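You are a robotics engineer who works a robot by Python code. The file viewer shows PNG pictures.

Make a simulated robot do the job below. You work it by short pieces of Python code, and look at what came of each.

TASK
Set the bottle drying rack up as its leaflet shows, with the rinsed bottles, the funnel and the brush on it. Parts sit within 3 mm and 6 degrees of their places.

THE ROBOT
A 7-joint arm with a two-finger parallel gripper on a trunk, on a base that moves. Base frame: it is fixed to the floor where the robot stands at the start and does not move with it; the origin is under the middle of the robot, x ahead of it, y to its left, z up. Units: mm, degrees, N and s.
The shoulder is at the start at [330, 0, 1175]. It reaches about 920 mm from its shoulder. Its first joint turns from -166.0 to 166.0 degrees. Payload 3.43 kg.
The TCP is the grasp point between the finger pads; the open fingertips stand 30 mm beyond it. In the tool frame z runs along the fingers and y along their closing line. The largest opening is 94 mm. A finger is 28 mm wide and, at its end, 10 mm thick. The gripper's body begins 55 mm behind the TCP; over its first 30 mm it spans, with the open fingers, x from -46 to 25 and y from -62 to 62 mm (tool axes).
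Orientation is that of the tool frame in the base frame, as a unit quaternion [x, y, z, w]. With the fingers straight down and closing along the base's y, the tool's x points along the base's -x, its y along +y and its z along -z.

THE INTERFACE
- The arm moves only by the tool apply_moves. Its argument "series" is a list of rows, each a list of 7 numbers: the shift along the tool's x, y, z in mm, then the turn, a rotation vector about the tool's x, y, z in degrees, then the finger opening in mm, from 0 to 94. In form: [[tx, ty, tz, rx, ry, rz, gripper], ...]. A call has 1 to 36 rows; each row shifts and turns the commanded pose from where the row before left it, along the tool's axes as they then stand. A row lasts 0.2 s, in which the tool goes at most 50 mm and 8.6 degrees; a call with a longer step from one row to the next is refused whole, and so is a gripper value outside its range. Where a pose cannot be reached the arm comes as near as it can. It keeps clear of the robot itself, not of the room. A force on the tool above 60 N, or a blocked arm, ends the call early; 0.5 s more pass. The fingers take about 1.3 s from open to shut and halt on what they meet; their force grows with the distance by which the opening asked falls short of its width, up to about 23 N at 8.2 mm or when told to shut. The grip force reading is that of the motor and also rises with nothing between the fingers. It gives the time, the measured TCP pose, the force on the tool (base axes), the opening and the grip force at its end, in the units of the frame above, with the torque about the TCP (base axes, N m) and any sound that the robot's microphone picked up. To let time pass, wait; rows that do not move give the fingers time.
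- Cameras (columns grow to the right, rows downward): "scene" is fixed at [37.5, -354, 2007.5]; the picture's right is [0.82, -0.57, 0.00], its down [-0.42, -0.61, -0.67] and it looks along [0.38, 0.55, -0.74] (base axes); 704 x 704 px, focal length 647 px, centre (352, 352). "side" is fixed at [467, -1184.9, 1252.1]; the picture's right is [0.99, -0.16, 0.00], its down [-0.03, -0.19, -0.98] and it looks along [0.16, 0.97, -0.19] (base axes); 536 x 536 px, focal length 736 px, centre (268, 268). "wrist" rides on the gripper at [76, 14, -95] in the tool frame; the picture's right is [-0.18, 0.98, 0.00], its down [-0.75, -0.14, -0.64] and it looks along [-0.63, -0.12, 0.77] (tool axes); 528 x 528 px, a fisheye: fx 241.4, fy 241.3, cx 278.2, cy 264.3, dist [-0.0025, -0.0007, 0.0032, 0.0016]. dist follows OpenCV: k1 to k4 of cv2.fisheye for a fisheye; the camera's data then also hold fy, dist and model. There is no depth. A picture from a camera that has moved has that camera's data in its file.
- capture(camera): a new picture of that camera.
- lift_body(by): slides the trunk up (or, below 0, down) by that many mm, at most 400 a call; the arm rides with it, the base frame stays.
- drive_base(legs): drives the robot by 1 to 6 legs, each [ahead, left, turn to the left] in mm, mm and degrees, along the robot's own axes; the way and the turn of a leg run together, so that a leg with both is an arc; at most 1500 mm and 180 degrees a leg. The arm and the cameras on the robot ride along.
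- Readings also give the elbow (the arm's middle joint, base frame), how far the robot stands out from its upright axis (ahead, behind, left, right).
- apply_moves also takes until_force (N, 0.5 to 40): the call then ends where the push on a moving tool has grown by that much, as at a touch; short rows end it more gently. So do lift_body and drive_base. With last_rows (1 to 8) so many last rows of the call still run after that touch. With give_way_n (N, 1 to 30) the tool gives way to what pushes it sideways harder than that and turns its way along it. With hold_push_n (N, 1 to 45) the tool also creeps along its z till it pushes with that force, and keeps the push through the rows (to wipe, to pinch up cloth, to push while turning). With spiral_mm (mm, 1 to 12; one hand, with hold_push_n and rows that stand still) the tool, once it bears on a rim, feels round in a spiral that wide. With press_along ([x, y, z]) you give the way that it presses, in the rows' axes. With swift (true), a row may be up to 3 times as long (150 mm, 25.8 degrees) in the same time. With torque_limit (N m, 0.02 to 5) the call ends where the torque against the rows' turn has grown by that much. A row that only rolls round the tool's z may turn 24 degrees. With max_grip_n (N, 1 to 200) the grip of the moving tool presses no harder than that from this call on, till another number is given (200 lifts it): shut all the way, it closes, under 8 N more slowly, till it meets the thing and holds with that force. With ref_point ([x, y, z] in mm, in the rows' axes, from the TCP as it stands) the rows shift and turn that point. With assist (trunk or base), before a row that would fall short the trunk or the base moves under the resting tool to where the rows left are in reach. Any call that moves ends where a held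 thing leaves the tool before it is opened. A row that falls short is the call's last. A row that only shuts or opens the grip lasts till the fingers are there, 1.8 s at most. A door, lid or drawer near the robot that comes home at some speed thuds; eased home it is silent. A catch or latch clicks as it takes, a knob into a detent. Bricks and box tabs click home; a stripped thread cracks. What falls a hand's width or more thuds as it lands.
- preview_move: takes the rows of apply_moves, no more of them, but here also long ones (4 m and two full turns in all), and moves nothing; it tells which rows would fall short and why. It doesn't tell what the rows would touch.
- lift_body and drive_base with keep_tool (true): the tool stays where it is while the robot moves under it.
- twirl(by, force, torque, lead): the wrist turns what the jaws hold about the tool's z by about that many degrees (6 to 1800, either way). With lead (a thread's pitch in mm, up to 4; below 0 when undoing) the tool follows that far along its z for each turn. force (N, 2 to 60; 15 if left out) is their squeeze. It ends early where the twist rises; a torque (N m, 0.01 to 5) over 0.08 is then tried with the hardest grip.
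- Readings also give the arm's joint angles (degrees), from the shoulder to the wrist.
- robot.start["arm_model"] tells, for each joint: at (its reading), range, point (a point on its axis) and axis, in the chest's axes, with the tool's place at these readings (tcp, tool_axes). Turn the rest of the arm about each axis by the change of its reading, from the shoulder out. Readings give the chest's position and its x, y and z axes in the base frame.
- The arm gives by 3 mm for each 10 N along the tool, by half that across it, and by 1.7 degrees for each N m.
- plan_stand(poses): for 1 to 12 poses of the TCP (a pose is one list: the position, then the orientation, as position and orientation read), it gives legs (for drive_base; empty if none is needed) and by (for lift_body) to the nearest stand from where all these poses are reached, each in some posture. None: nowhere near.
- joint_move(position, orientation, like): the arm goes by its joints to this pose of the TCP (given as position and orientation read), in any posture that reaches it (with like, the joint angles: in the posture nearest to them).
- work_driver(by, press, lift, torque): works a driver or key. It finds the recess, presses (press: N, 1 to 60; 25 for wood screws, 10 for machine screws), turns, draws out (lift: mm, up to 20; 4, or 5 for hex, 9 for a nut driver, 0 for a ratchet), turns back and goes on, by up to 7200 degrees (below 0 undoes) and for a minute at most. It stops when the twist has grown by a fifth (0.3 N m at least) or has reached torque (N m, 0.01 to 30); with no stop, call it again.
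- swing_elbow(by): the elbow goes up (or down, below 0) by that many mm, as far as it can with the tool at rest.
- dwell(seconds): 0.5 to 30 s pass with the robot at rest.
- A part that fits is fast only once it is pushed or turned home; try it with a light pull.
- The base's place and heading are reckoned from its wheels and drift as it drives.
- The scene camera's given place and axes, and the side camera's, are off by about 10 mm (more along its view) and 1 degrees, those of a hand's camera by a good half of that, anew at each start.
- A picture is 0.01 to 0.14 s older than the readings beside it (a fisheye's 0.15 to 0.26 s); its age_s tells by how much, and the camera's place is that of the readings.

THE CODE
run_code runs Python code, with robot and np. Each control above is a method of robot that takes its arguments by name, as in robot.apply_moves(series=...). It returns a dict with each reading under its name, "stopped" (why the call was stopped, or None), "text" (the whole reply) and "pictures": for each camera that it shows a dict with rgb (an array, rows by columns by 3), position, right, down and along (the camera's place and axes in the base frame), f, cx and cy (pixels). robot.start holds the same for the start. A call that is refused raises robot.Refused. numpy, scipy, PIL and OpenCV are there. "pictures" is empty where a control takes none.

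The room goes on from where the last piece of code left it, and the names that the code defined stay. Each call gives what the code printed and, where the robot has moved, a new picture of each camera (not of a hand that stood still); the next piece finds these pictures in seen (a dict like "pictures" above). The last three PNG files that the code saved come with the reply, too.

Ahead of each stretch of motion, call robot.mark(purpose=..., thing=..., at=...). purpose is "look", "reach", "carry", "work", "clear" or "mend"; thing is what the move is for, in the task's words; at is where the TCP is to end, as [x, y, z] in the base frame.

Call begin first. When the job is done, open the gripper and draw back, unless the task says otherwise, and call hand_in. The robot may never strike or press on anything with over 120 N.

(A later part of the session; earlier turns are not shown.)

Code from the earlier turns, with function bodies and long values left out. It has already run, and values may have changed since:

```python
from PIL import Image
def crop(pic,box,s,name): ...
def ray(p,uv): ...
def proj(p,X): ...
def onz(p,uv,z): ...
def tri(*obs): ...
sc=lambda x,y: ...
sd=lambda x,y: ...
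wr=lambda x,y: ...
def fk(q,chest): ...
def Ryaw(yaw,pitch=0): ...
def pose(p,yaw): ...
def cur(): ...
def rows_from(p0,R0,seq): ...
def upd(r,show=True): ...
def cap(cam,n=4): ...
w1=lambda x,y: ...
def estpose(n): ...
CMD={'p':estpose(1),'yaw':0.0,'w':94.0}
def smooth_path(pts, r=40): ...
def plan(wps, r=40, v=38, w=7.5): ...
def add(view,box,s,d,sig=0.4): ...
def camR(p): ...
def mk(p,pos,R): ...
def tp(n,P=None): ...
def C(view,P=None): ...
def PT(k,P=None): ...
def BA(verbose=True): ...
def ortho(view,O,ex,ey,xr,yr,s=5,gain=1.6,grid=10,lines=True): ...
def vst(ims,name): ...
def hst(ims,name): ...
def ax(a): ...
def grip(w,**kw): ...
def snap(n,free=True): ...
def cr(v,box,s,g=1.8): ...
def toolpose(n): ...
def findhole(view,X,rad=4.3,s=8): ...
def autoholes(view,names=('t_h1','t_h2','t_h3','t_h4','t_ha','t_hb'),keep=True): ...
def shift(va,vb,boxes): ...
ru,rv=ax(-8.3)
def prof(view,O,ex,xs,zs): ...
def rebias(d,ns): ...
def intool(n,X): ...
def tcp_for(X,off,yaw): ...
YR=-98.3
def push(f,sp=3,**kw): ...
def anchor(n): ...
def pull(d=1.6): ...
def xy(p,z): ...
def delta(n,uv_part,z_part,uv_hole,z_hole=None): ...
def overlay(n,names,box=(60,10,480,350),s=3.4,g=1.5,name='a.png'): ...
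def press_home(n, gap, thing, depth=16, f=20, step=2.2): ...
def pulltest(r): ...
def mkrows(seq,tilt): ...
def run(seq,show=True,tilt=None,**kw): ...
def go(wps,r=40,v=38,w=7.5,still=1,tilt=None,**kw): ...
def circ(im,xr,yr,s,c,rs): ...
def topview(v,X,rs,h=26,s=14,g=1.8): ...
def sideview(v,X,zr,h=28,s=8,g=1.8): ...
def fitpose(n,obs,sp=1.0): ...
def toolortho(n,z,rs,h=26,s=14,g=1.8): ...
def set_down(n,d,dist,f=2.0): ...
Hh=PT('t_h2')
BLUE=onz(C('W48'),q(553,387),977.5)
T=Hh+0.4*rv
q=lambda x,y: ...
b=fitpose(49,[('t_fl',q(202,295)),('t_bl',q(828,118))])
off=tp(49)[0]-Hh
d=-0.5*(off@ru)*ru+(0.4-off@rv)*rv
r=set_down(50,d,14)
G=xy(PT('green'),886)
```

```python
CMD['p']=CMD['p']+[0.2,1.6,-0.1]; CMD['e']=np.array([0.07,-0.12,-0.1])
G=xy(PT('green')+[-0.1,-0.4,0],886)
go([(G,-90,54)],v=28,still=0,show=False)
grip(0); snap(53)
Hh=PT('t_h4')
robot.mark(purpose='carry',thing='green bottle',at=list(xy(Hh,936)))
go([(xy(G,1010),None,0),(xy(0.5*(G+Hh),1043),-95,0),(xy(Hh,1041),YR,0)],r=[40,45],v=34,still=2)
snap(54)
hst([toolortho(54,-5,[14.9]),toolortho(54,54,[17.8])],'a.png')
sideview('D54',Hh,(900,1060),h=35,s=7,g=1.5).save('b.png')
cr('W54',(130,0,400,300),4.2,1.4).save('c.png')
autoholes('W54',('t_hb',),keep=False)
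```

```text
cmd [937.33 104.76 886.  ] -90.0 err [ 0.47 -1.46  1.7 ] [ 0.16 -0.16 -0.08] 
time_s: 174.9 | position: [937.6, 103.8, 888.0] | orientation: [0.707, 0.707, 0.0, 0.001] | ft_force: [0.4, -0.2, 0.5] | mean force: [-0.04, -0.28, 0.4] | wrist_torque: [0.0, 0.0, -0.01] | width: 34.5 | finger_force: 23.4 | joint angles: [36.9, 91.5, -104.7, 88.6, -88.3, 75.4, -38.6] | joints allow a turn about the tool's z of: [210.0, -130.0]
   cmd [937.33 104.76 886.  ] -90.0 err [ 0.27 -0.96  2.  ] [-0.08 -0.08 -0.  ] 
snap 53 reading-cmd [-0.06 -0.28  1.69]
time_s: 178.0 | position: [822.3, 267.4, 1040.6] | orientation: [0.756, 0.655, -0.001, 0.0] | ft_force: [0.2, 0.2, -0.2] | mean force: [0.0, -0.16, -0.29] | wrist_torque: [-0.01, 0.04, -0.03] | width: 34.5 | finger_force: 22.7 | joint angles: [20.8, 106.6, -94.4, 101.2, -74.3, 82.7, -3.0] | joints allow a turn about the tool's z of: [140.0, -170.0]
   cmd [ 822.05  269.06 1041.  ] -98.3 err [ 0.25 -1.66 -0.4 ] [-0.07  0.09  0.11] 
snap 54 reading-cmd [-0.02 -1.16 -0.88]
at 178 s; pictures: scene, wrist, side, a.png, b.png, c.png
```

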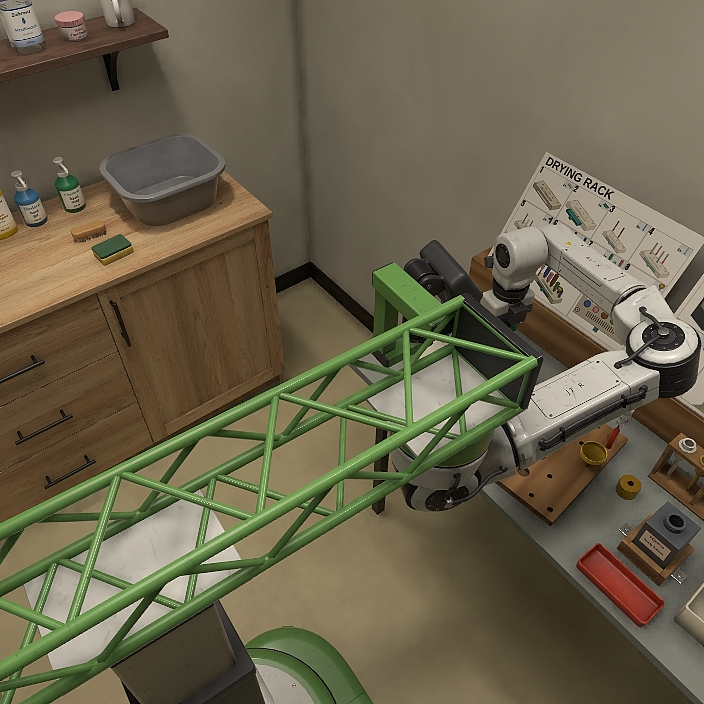

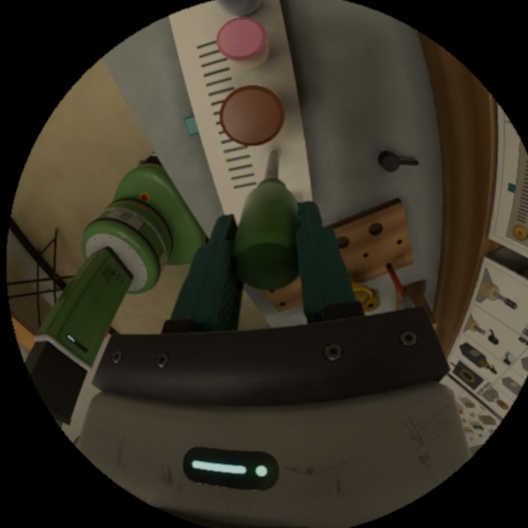

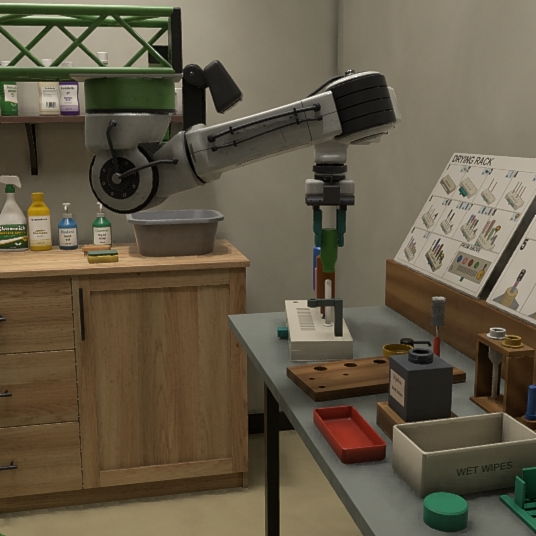

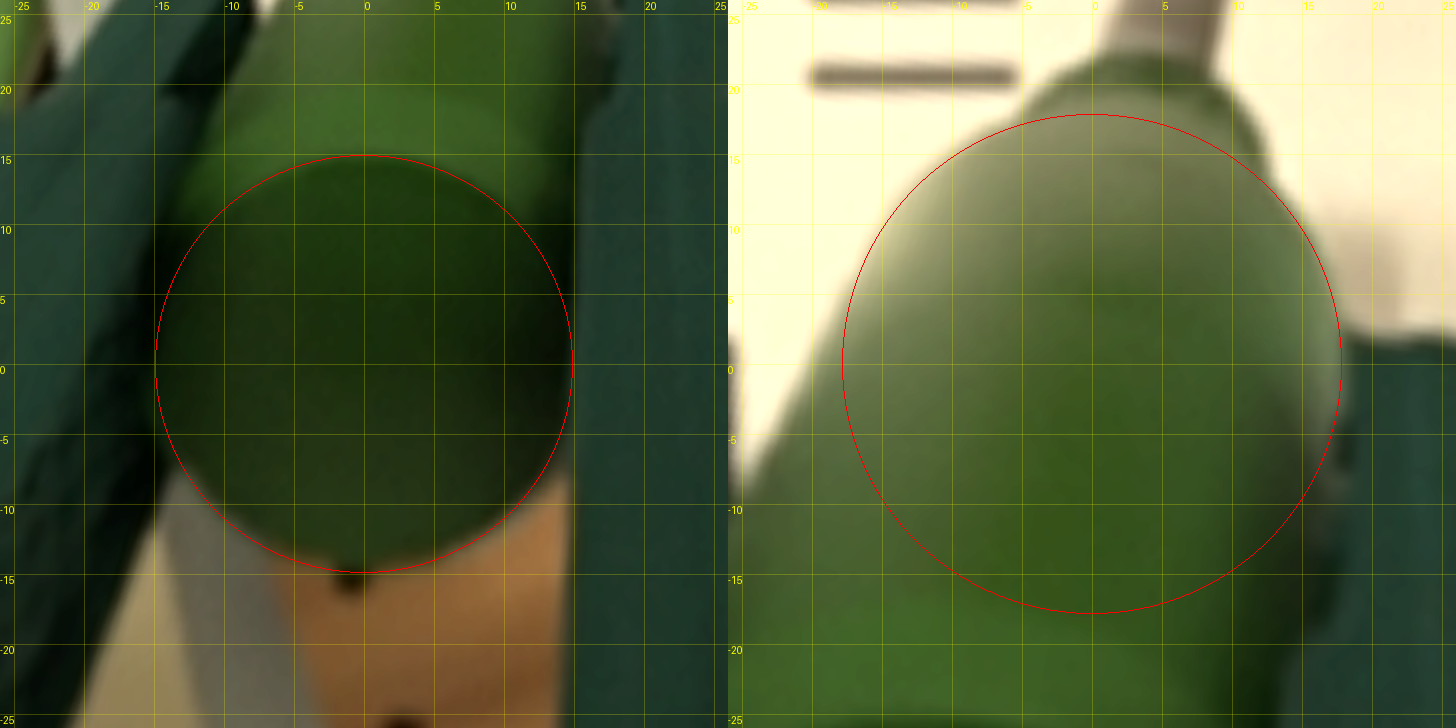

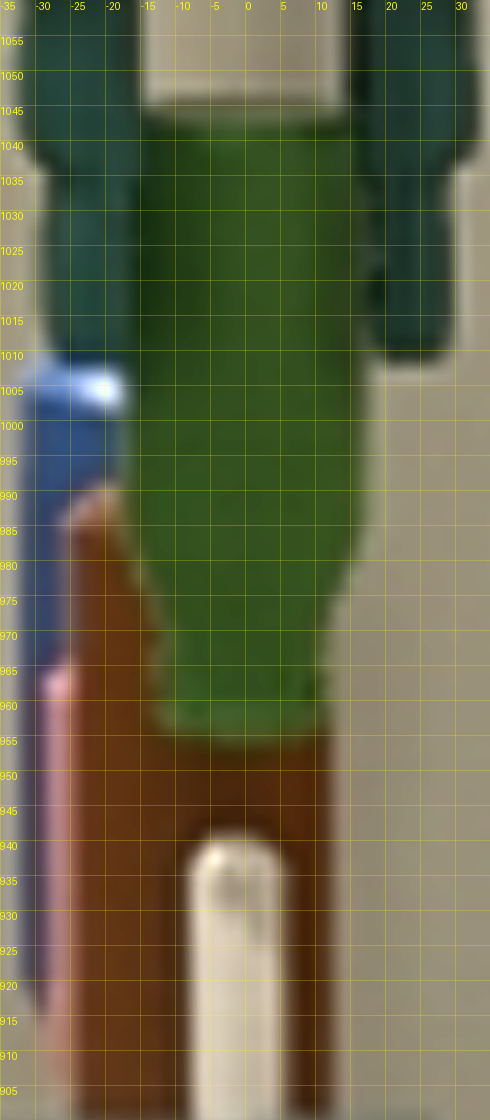

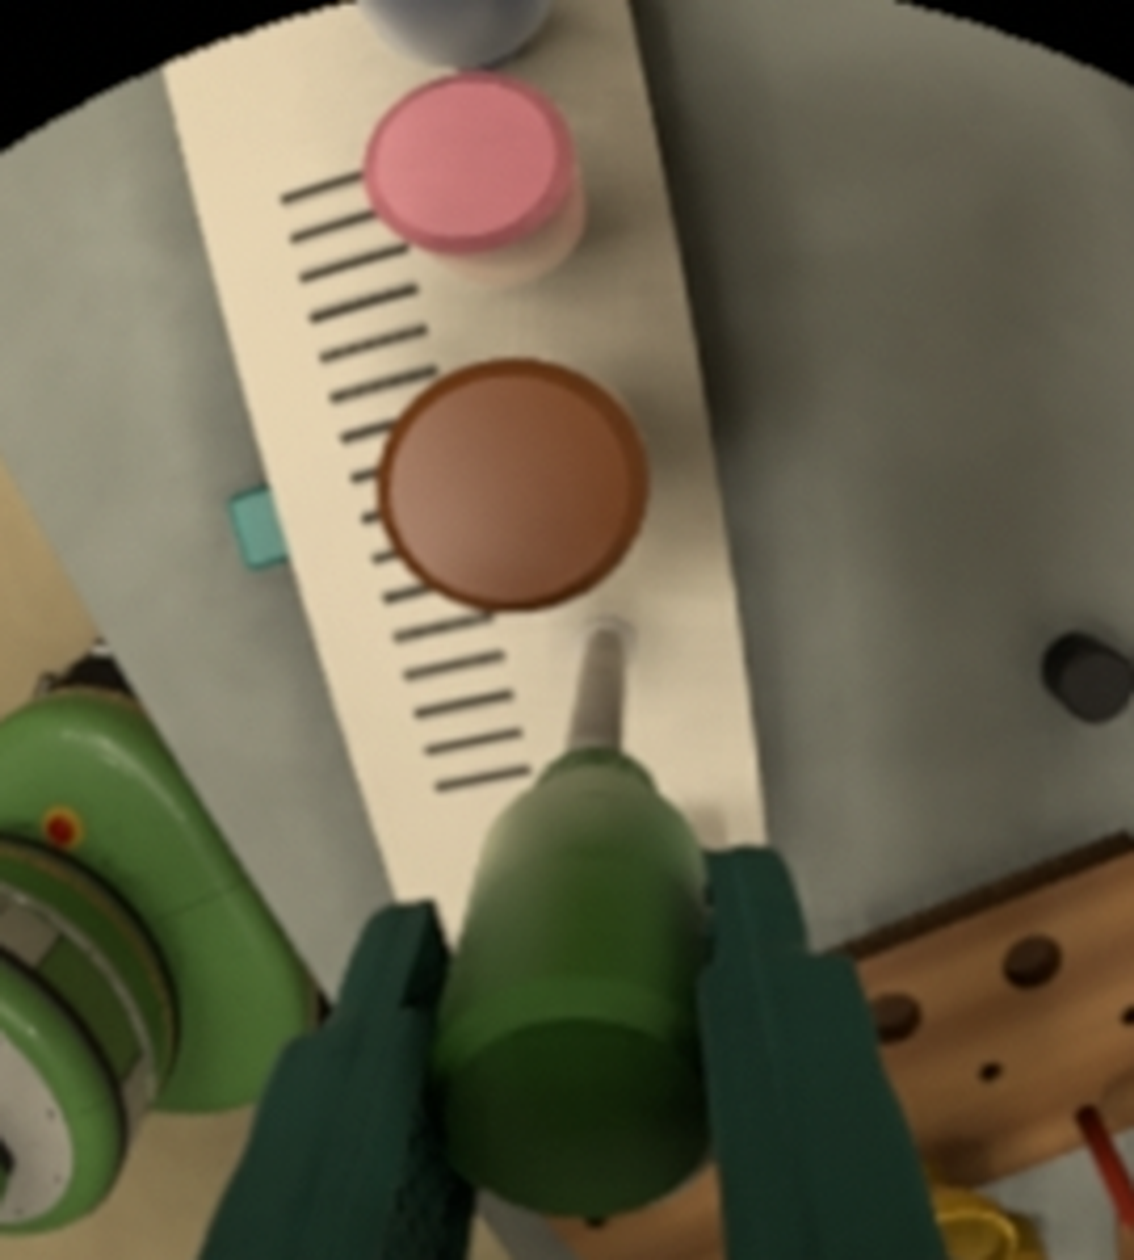

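```python
q=lambda x,y:(130+x/4.2,y/4.2)
b=fitpose(54,[(PT('t_h4')+[0,0,1.5],q(606,644)),('t_s16a',q(281,201)),('t_s1a',q(436,787)),('t_s1b',q(530,770))])
print('brown off',onz(C('W54'),q(510,488),977.5)-PT('t_h3'),'pink off',onz(C('W54'),q(466,159),941)-PT('t_h2'))
CMD['p']=CMD['p']+b*[1,0.7,0]
T=Hh-0.7*ru
go([(xy(T,1030),None,0),(xy(T,950),None,0)],r=6,v=24,still=2)
snap(55)
hst([sideview('D55',Hh,(840,1030),h=35,s=6,g=1.5),cr('W55',(100,0,350,320),4,1.4)],'c.png')
FU=PT('funnel'); print(FU)
ims=[topview(v,FU,[26],h=32,s=7.5,g=1.6) for v in('W40','W22','W12','W17','W30','S15')]
o=Image.new('RGB',(1440,960))
for i,im in enumerate(ims): o.paste(im,(480*(i%3),480*(i//3)))
o.save('a.png')
hst([sideview(v,FU,(800,900),h=34,s=7,g=1.8) for v in('D55','W42','W52')],'b.png')
```

```text
res px [-0.13  0.68 -0.3  -0.4   0.27 -0.    0.25 -0.23] bias [ 0.24 -1.31  0.51]
brown off [ -0.16   0.33 135.07] pink off [ 0.29  0.78 98.57]
time_s: 180.0 | position: [818.8, 269.1, 950.0] | orientation: [0.756, 0.655, -0.001, 0.0] | ft_force: [0.3, 0.5, 0.6] | mean force: [-0.24, 0.29, -0.11] | wrist_torque: [0.0, 0.03, -0.04] | width: 34.5 | finger_force: 22.8 | joint angles: [19.1, 99.6, -102.2, 102.4, -82.9, 76.2, -0.4] | joints allow a turn about the tool's z of: [170.0, -170.0]
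   cmd [821.36 269.16 950.  ] -98.3 err [-2.56 -0.06  0.  ] [-0.07  0.09  0.11] 
snap 55 reading-cmd [-2.67 -0.01 -0.58]
[882.51  10.12 866.56]
at 180 s; pictures: scene, wrist, side, c.png, a.png, b.png
```

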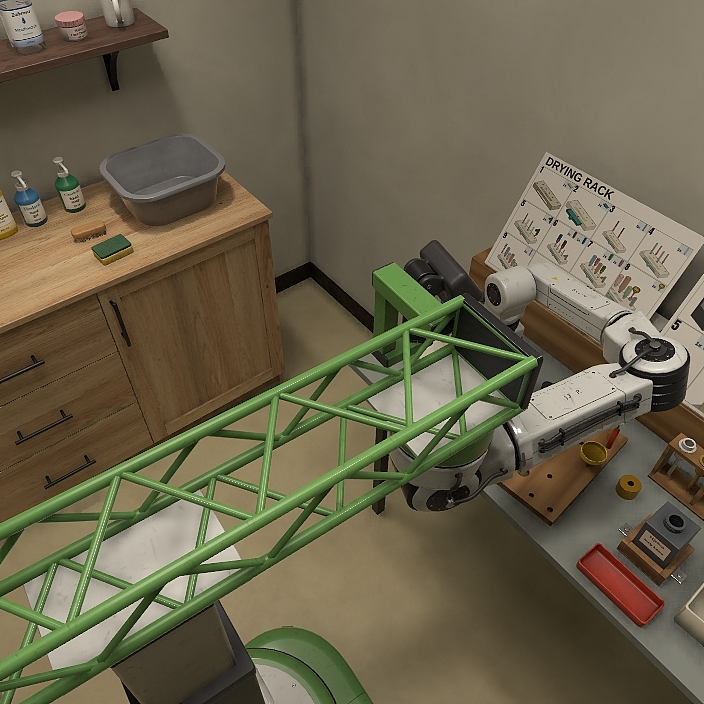

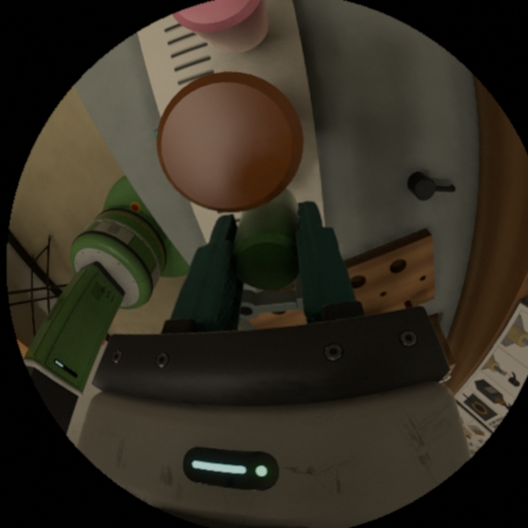

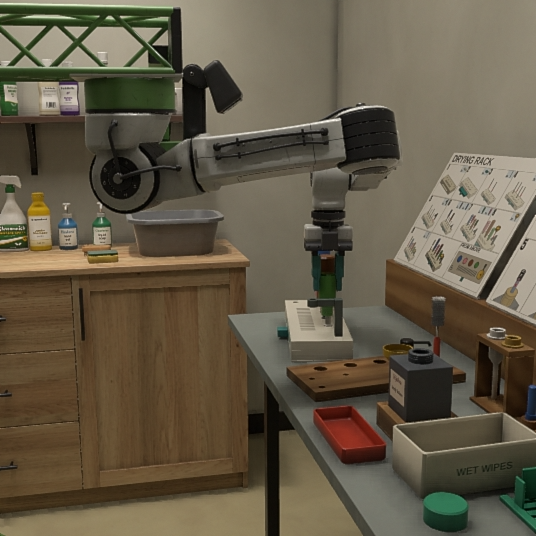

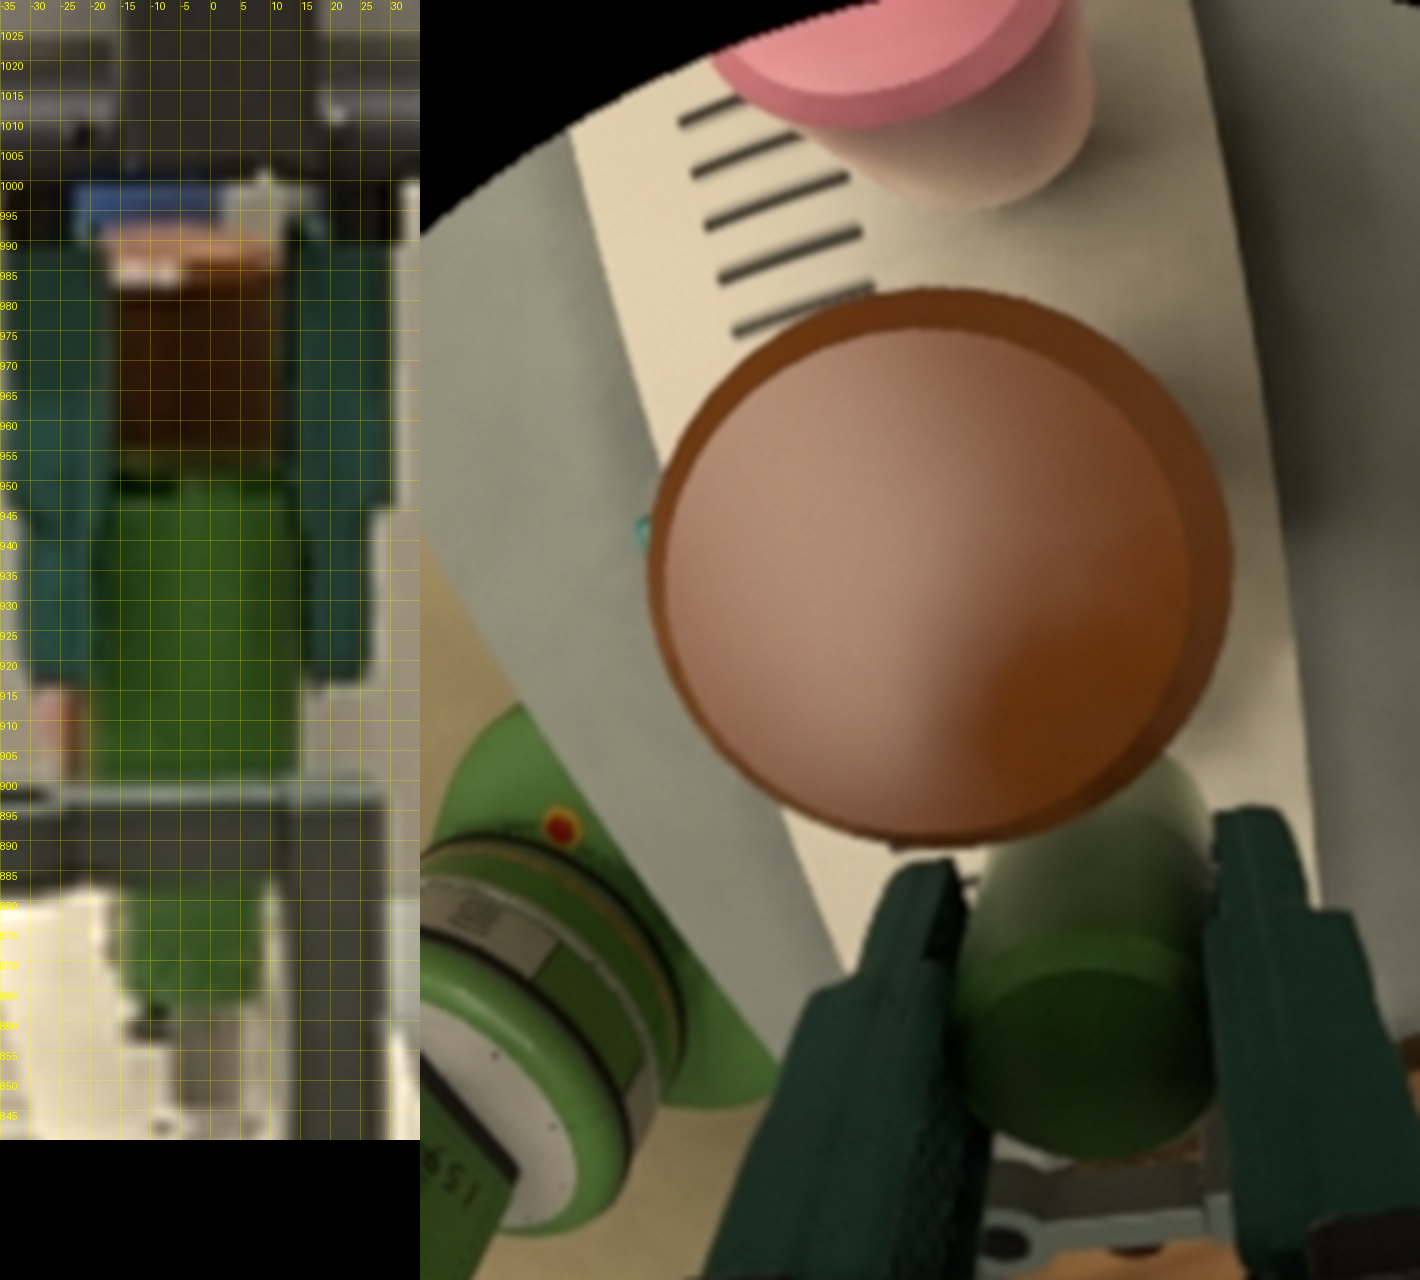

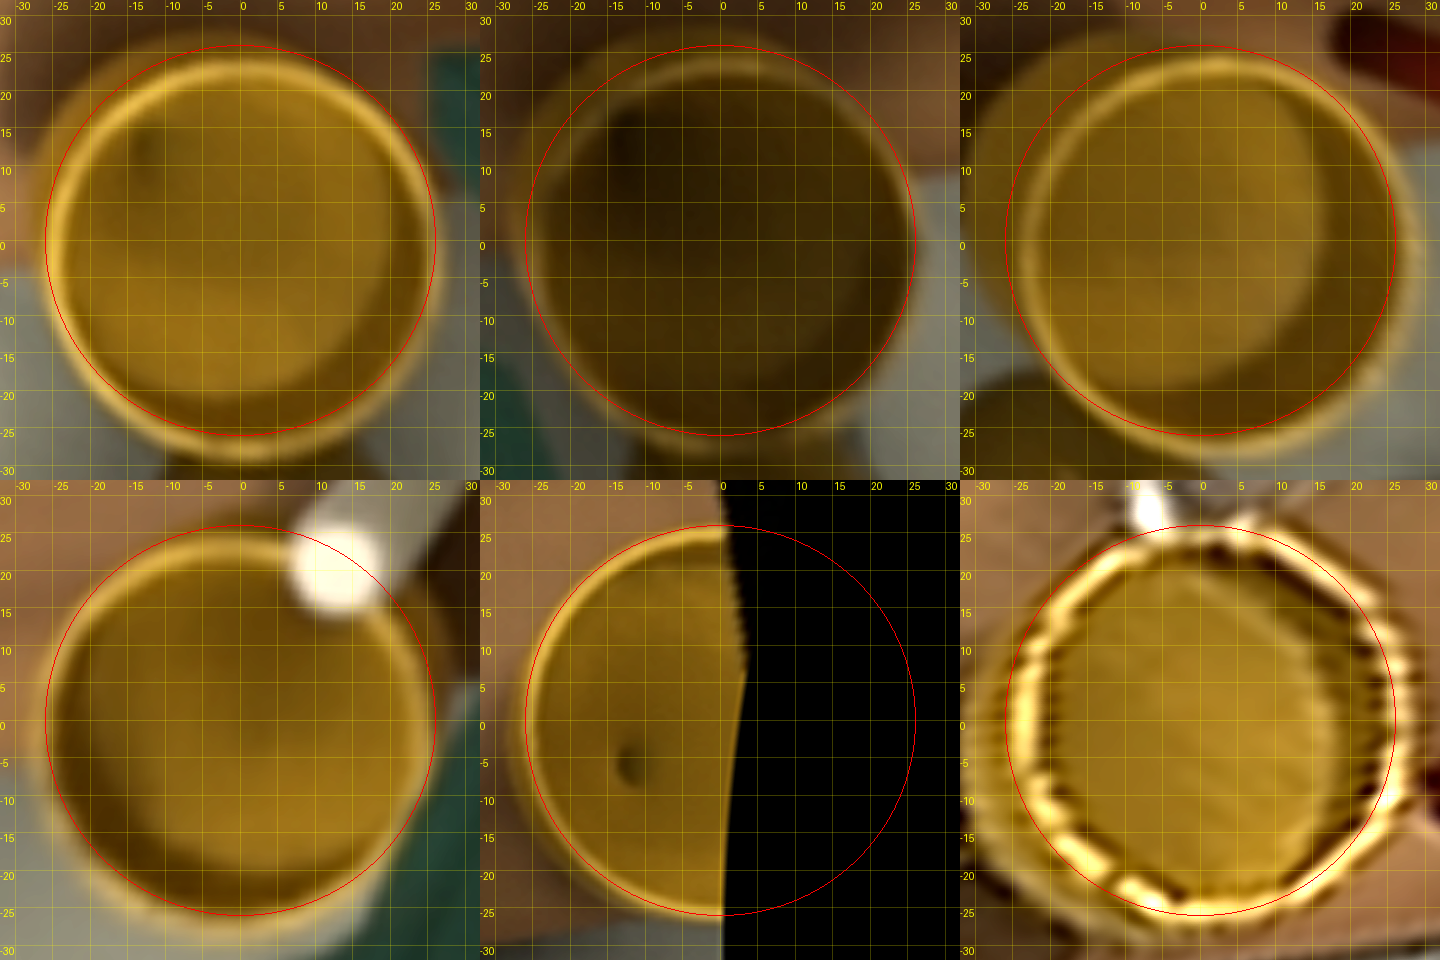

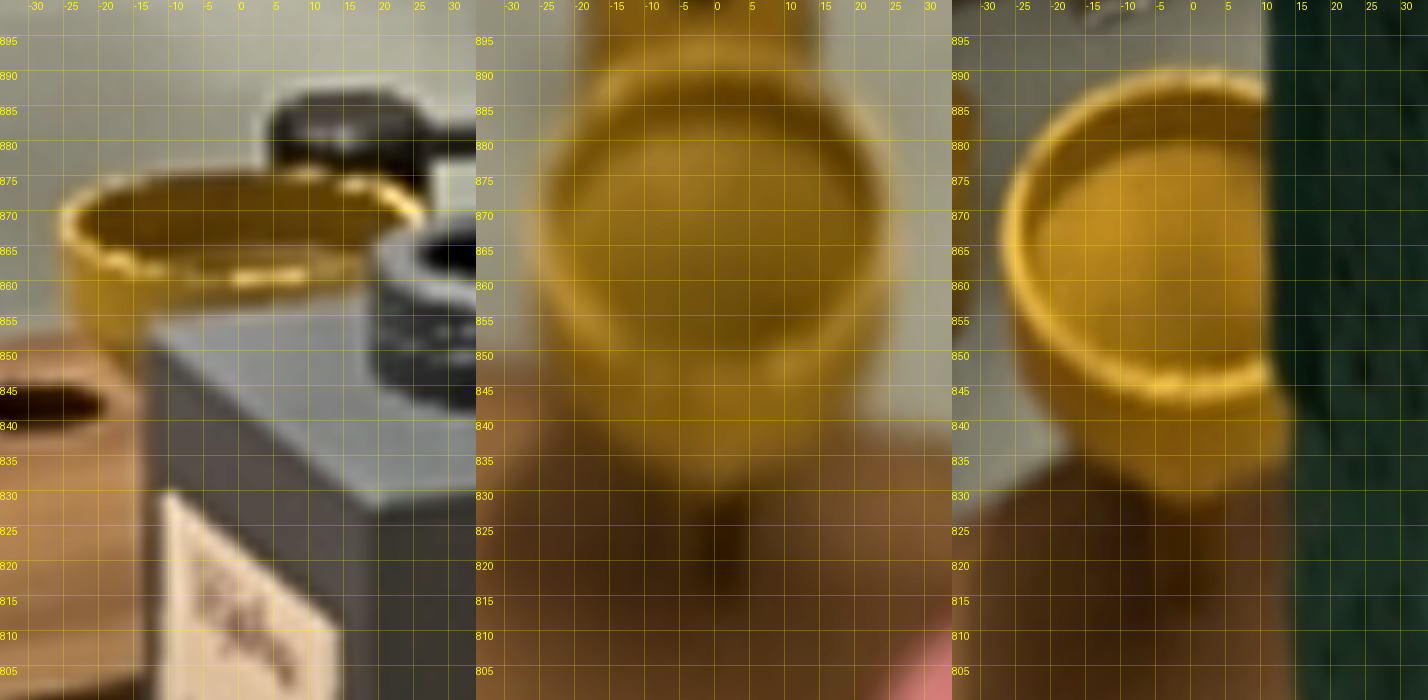

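```python
q=lambda x,y:(100+(x-420)/4,y/4)
sl=lambda k,e:PT('t_s16'+e)+(PT('t_s1'+e)-PT('t_s16'+e))*k/15
b=fitpose(55,[('t_s16a',q(679,124)),(sl(2,'a'),q(704,228)),(sl(2,'b'),q(850,175)),(sl(3,'a'),q(718,281)),(sl(3,'b'),q(862,230))])
off=tp(55)[0]-Hh; print(off@ru,off@rv)
d=1.7*ru+(-off@rv)*rv
assert np.linalg.norm(d)<3
r=set_down(56,d,13.5)
assert r['stopped'] and abs(cur()[0][2]-937)<3.5
robot.mark(purpose='clear',thing='green bottle',at=list(xy(CMD['p'],1000)))
grip(56,show=False); snap(57,False)
CMD['p']=CMD['p']+b*[0.5,0.5,0]
G=np.array([882.6,9.6,878.5])
robot.mark(purpose='reach',thing='funnel',at=list(G))
go([(xy(CMD['p'],1005),None,60),(xy(G,975),-8.3,72),(xy(G,922),-8.3,72)],r=[22,22],still=2)
snap(58)
FU=np.array([882.6,9.6,868.5])
hst([topview(v,FU,[26],h=32,s=7.5,g=1.6) for v in('W58','W40','W17')],'a.png')
hst([sideview(v,Hh,(835,1000),h=35,s=6,g=1.5) for v in('D57','D58')]+[cr('W58',(190,100,350,330),4.2,1.6)],'b.png')
BT=PT('brushtop'); print(BT)
hst([sideview(v,BT,(805,970),h=20,s=6,g=1.8) for v in('D58','S15','W46','W22','W17','W42')],'c.png')
```

```text
res px [-0.14  0.03  0.12 -0.13 -0.22  0.13  0.1  -0.11  0.08  0.15] bias [-2.21 -0.51 -0.45]
-2.813382868272403 0.8259452773992104
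time_s: 181.9 | position: [821.1, 269.0, 938.1] | orientation: [0.756, 0.655, -0.001, 0.0] | ft_force: [-0.1, 0.4, 1.2] | wrist_torque: [-0.03, -0.03, -0.03] | width: 34.5 | finger_force: 22.9 | joint angles: [18.6, 98.6, -103.2, 101.5, -83.9, 75.5, -0.6] | joints allow a turn about the tool's z of: [170.0, -170.0] | stopped in row 7: the force on the tool changed by as much as was asked; the commanded pose now lies on the row's line, as far along as the tool got
   cmd [823.16 269.73 928.5 ] -98.3 err [-2.06 -0.73  9.6 ] [-0.07  0.09  0.11] stopped in row 7: the force on the tool changed by as much as was asked; the commanded pose now lies on the row's line, as far along as the tool got
snap 56 reading-cmd [-1.52  0.51  8.87]
went down 12.266560043255708
   cmd [823.16 269.73 937.73] -98.3 err [-2.06 -1.33 -0.03] [-0.07  0.09  0.11] 
snap 57 reading-cmd [-2.42 -0.69 -0.32]
time_s: 186.7 | position: [882.6, 8.3, 923.9] | orientation: [0.072, 0.997, -0.001, -0.001] | ft_force: [0.4, 0.6, -0.5] | mean force: [0.38, 0.18, -0.52] | wrist_torque: [0.0, -0.01, 0.01] | width: 71.8 | finger_force: 0.0 | joint angles: [54.5, 92.9, -99.9, 102.3, -89.2, 80.0, -124.1] | joints allow a turn about the tool's z of: [300.0, -40.0]
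   cmd [882.6   9.6 922. ] -8.3 err [ 0.  -1.3  1.9] [-0.11  0.12  0.04] 
snap 58 reading-cmd [-0.07 -0.87  1.75]
[960.42  15.62 950.5 ]
at 187 s; pictures: scene, wrist, side, a.png, b.png, c.png
```

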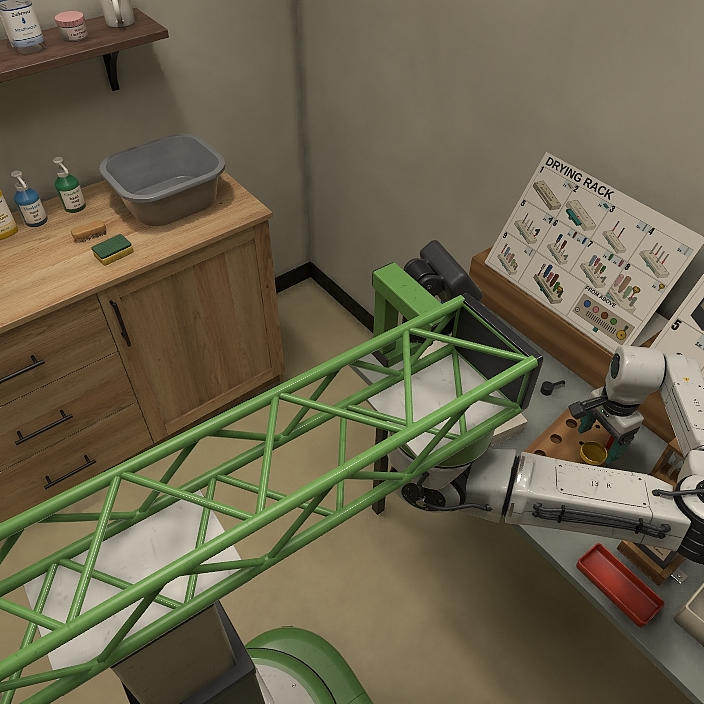

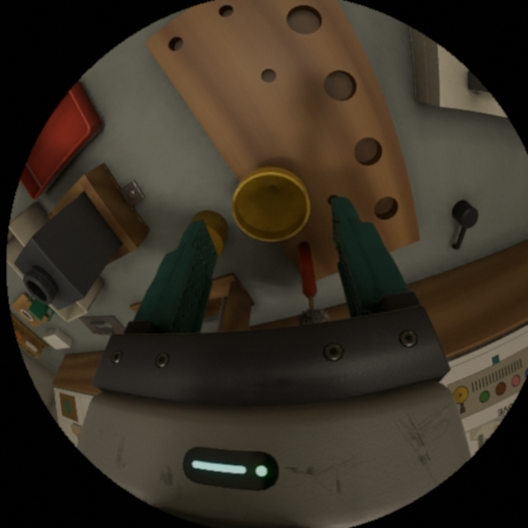

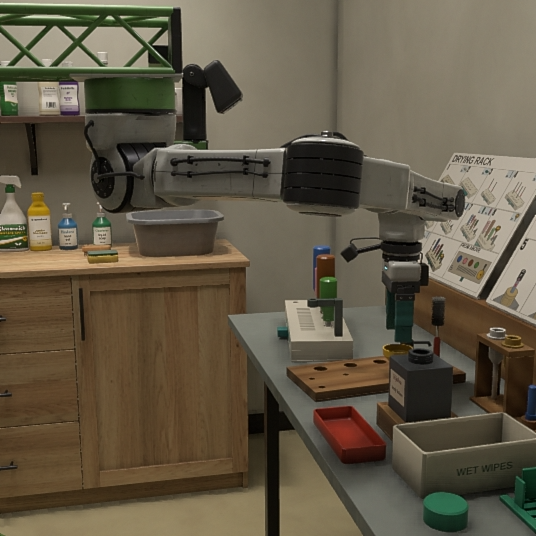

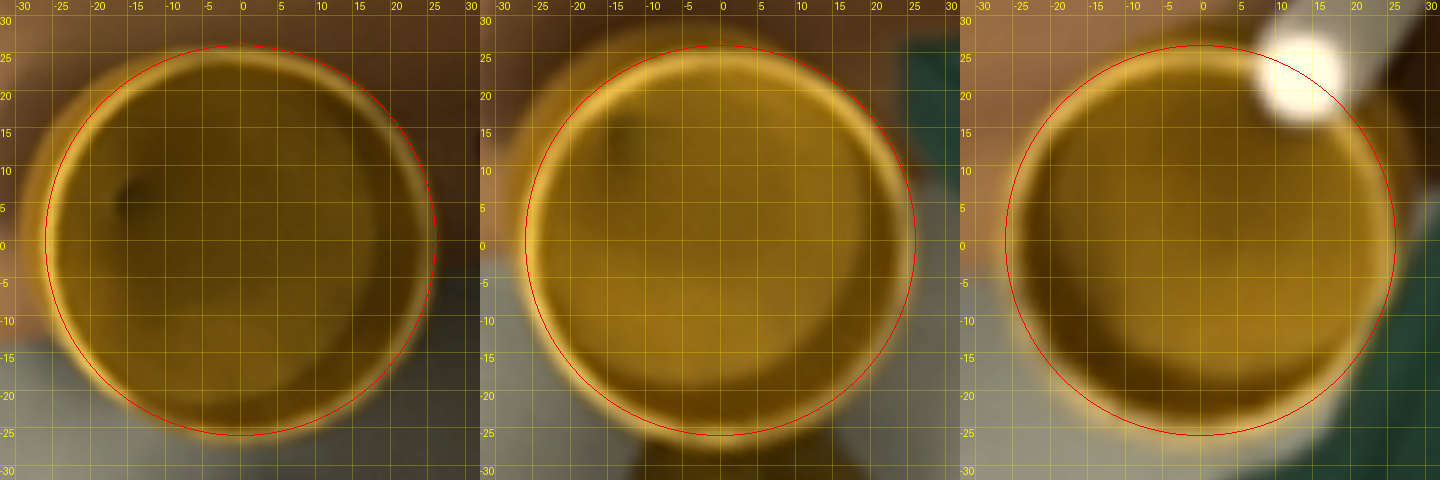

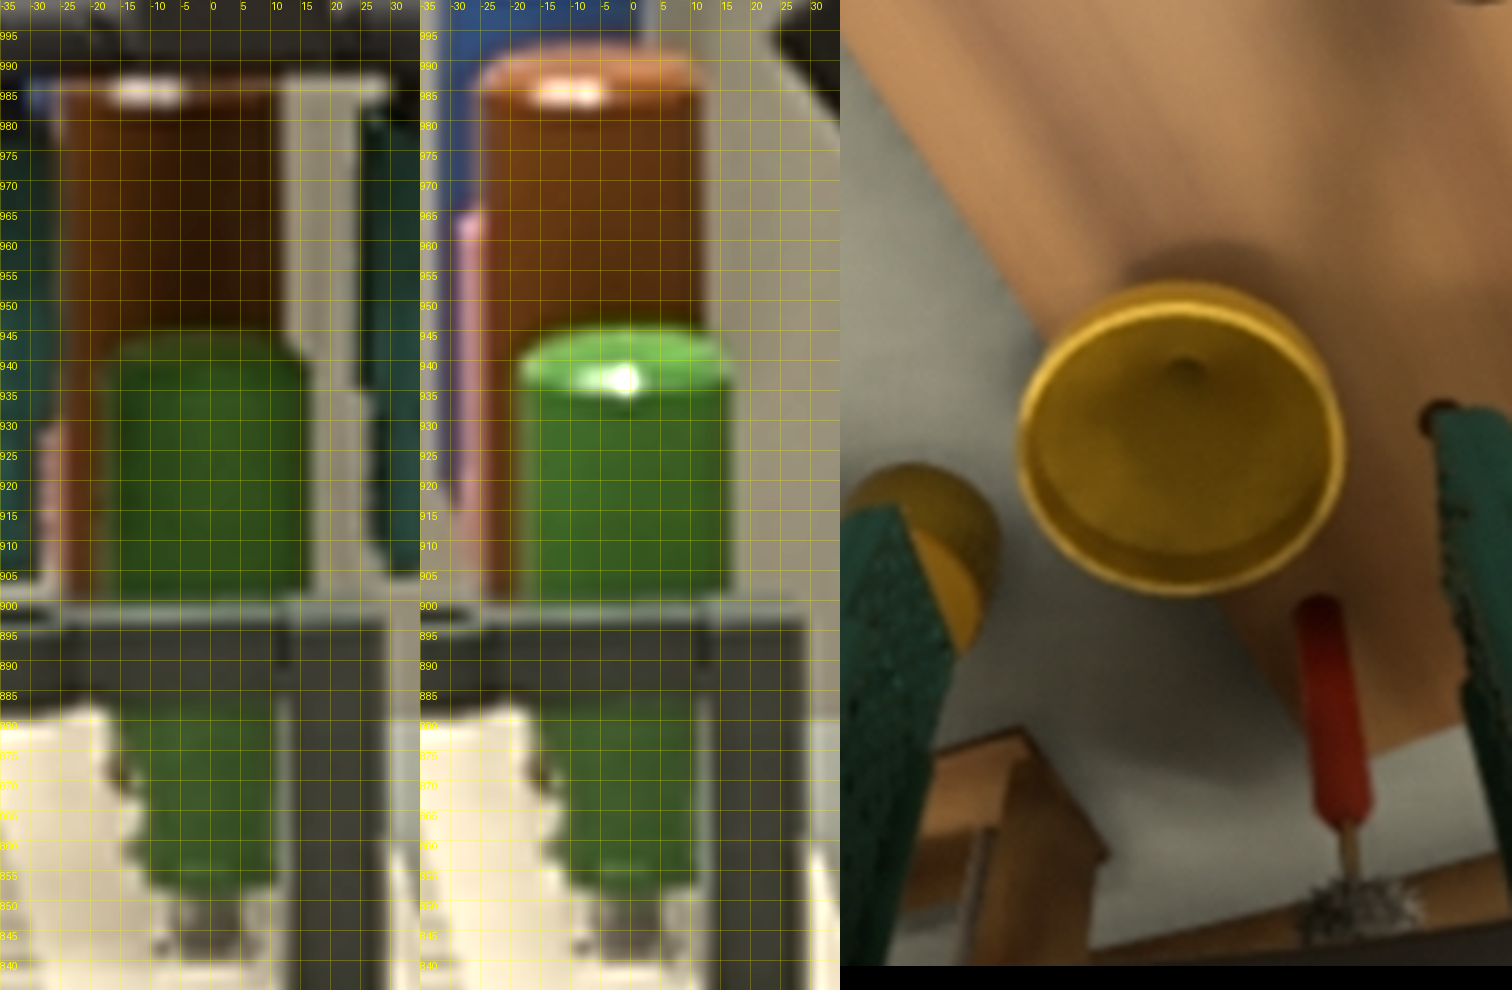

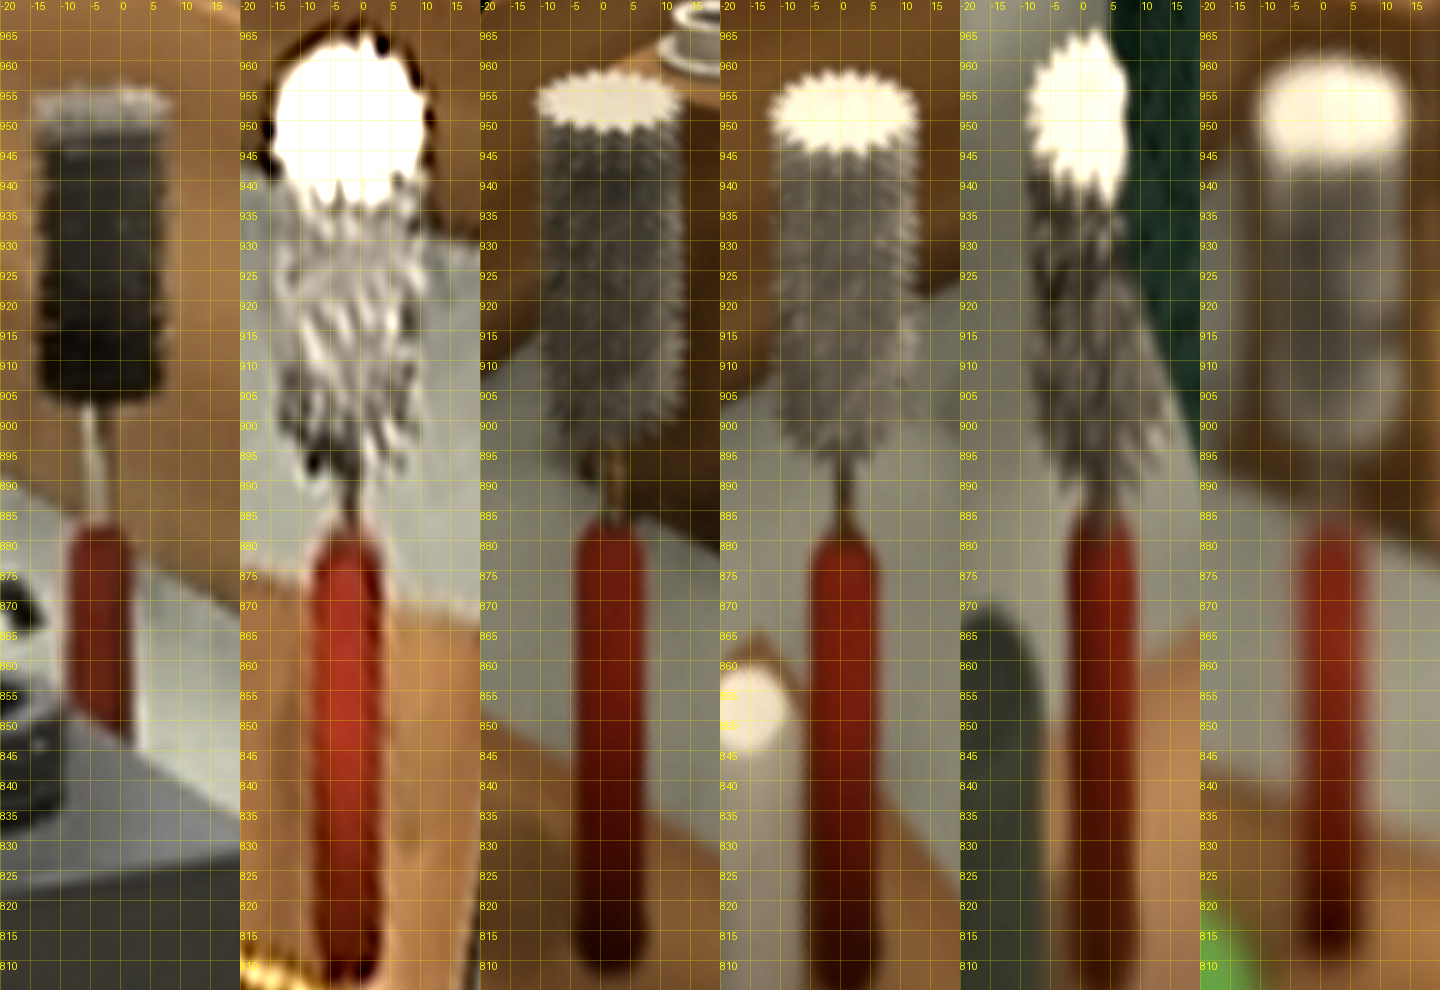

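```python
add('W42',(130,50),5,dict(ring2=(174,511),post2=(233,684,.6)))
R2=tri((C('W40'),np.array([60+1249/3.4,10+149/3.4])),(C('W42'),np.array([130+174/5,50+511/5])))
print(R2, PT('t_ha')-50*ru)
RING=xy(PT('t_ha')-50*ru,916.5)
CMD['p']=CMD['p']+[0,-0.3,1.2]
G=np.array([882.4,9.0,878.0])
go([(G,-8.3,72)],v=24,still=0,show=False)
grip(0,max_grip_n=16); snap(59)
robot.mark(purpose='carry',thing='funnel',at=list(xy(RING,958)))
go([(xy(G,985),None,0),(xy(0.5*(G+RING),1012),None,0),(xy(RING,1008),None,0)],r=[45,45],v=34,still=2)
snap(60)
hst([toolortho(59,9.5,[26],h=32,s=11),toolortho(60,9.5,[26],h=32,s=11)],'a.png')
sideview('D60',RING,(890,1020),h=35,s=9,g=1.5).save('b.png')
cr('W60',(150,30,450,300),4.5,1.4).save('c.png')
```

```text
(array([772.98, 199.13, 914.82]), [array([0. , 0.1]), array([-0., -0.])]) [774.27 198.18 842.43]
   cmd [882.4   9.  878. ] -8.3 err [ 0.8 -0.3 -0.4] [-0.11  0.12  0.04] 
time_s: 189.9 | position: [882.8, 8.3, 877.9] | orientation: [0.072, 0.997, -0.001, -0.001] | ft_force: [0.3, -0.3, 1.5] | mean force: [0.1, 0.2, 0.66] | wrist_torque: [0.04, -0.03, 0.0] | width: 50.2 | finger_force: 13.4 | joint angles: [53.9, 89.3, -103.8, 101.0, -93.4, 76.8, -124.0] | joints allow a turn about the tool's z of: [310.0, -40.0]
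   cmd [882.4   9.  878. ] -8.3 err [ 0.4 -0.7 -0.1] [-0.11  0.12  0.04] 
snap 59 reading-cmd [-0.07 -0.47 -0.8 ]
time_s: 193.0 | position: [773.4, 197.7, 1008.1] | orientation: [0.072, 0.997, -0.001, -0.001] | ft_force: [-0.3, 0.3, -0.9] | mean force: [0.25, 0.12, 0.23] | wrist_torque: [0.01, 0.02, 0.01] | width: 50.3 | finger_force: 13.6 | joint angles: [32.4, 102.2, -92.6, 117.1, -80.0, 82.4, -87.8] | joints allow a turn about the tool's z of: [200.0, -80.0]
   cmd [ 774.27  198.18 1008.  ] -8.3 err [-0.87 -0.48  0.1 ] [-0.11  0.12  0.04] 
snap 60 reading-cmd [-1.15 -0.01 -0.15]
at 193 s; pictures: scene, wrist, side, a.png, b.png, c.png
```

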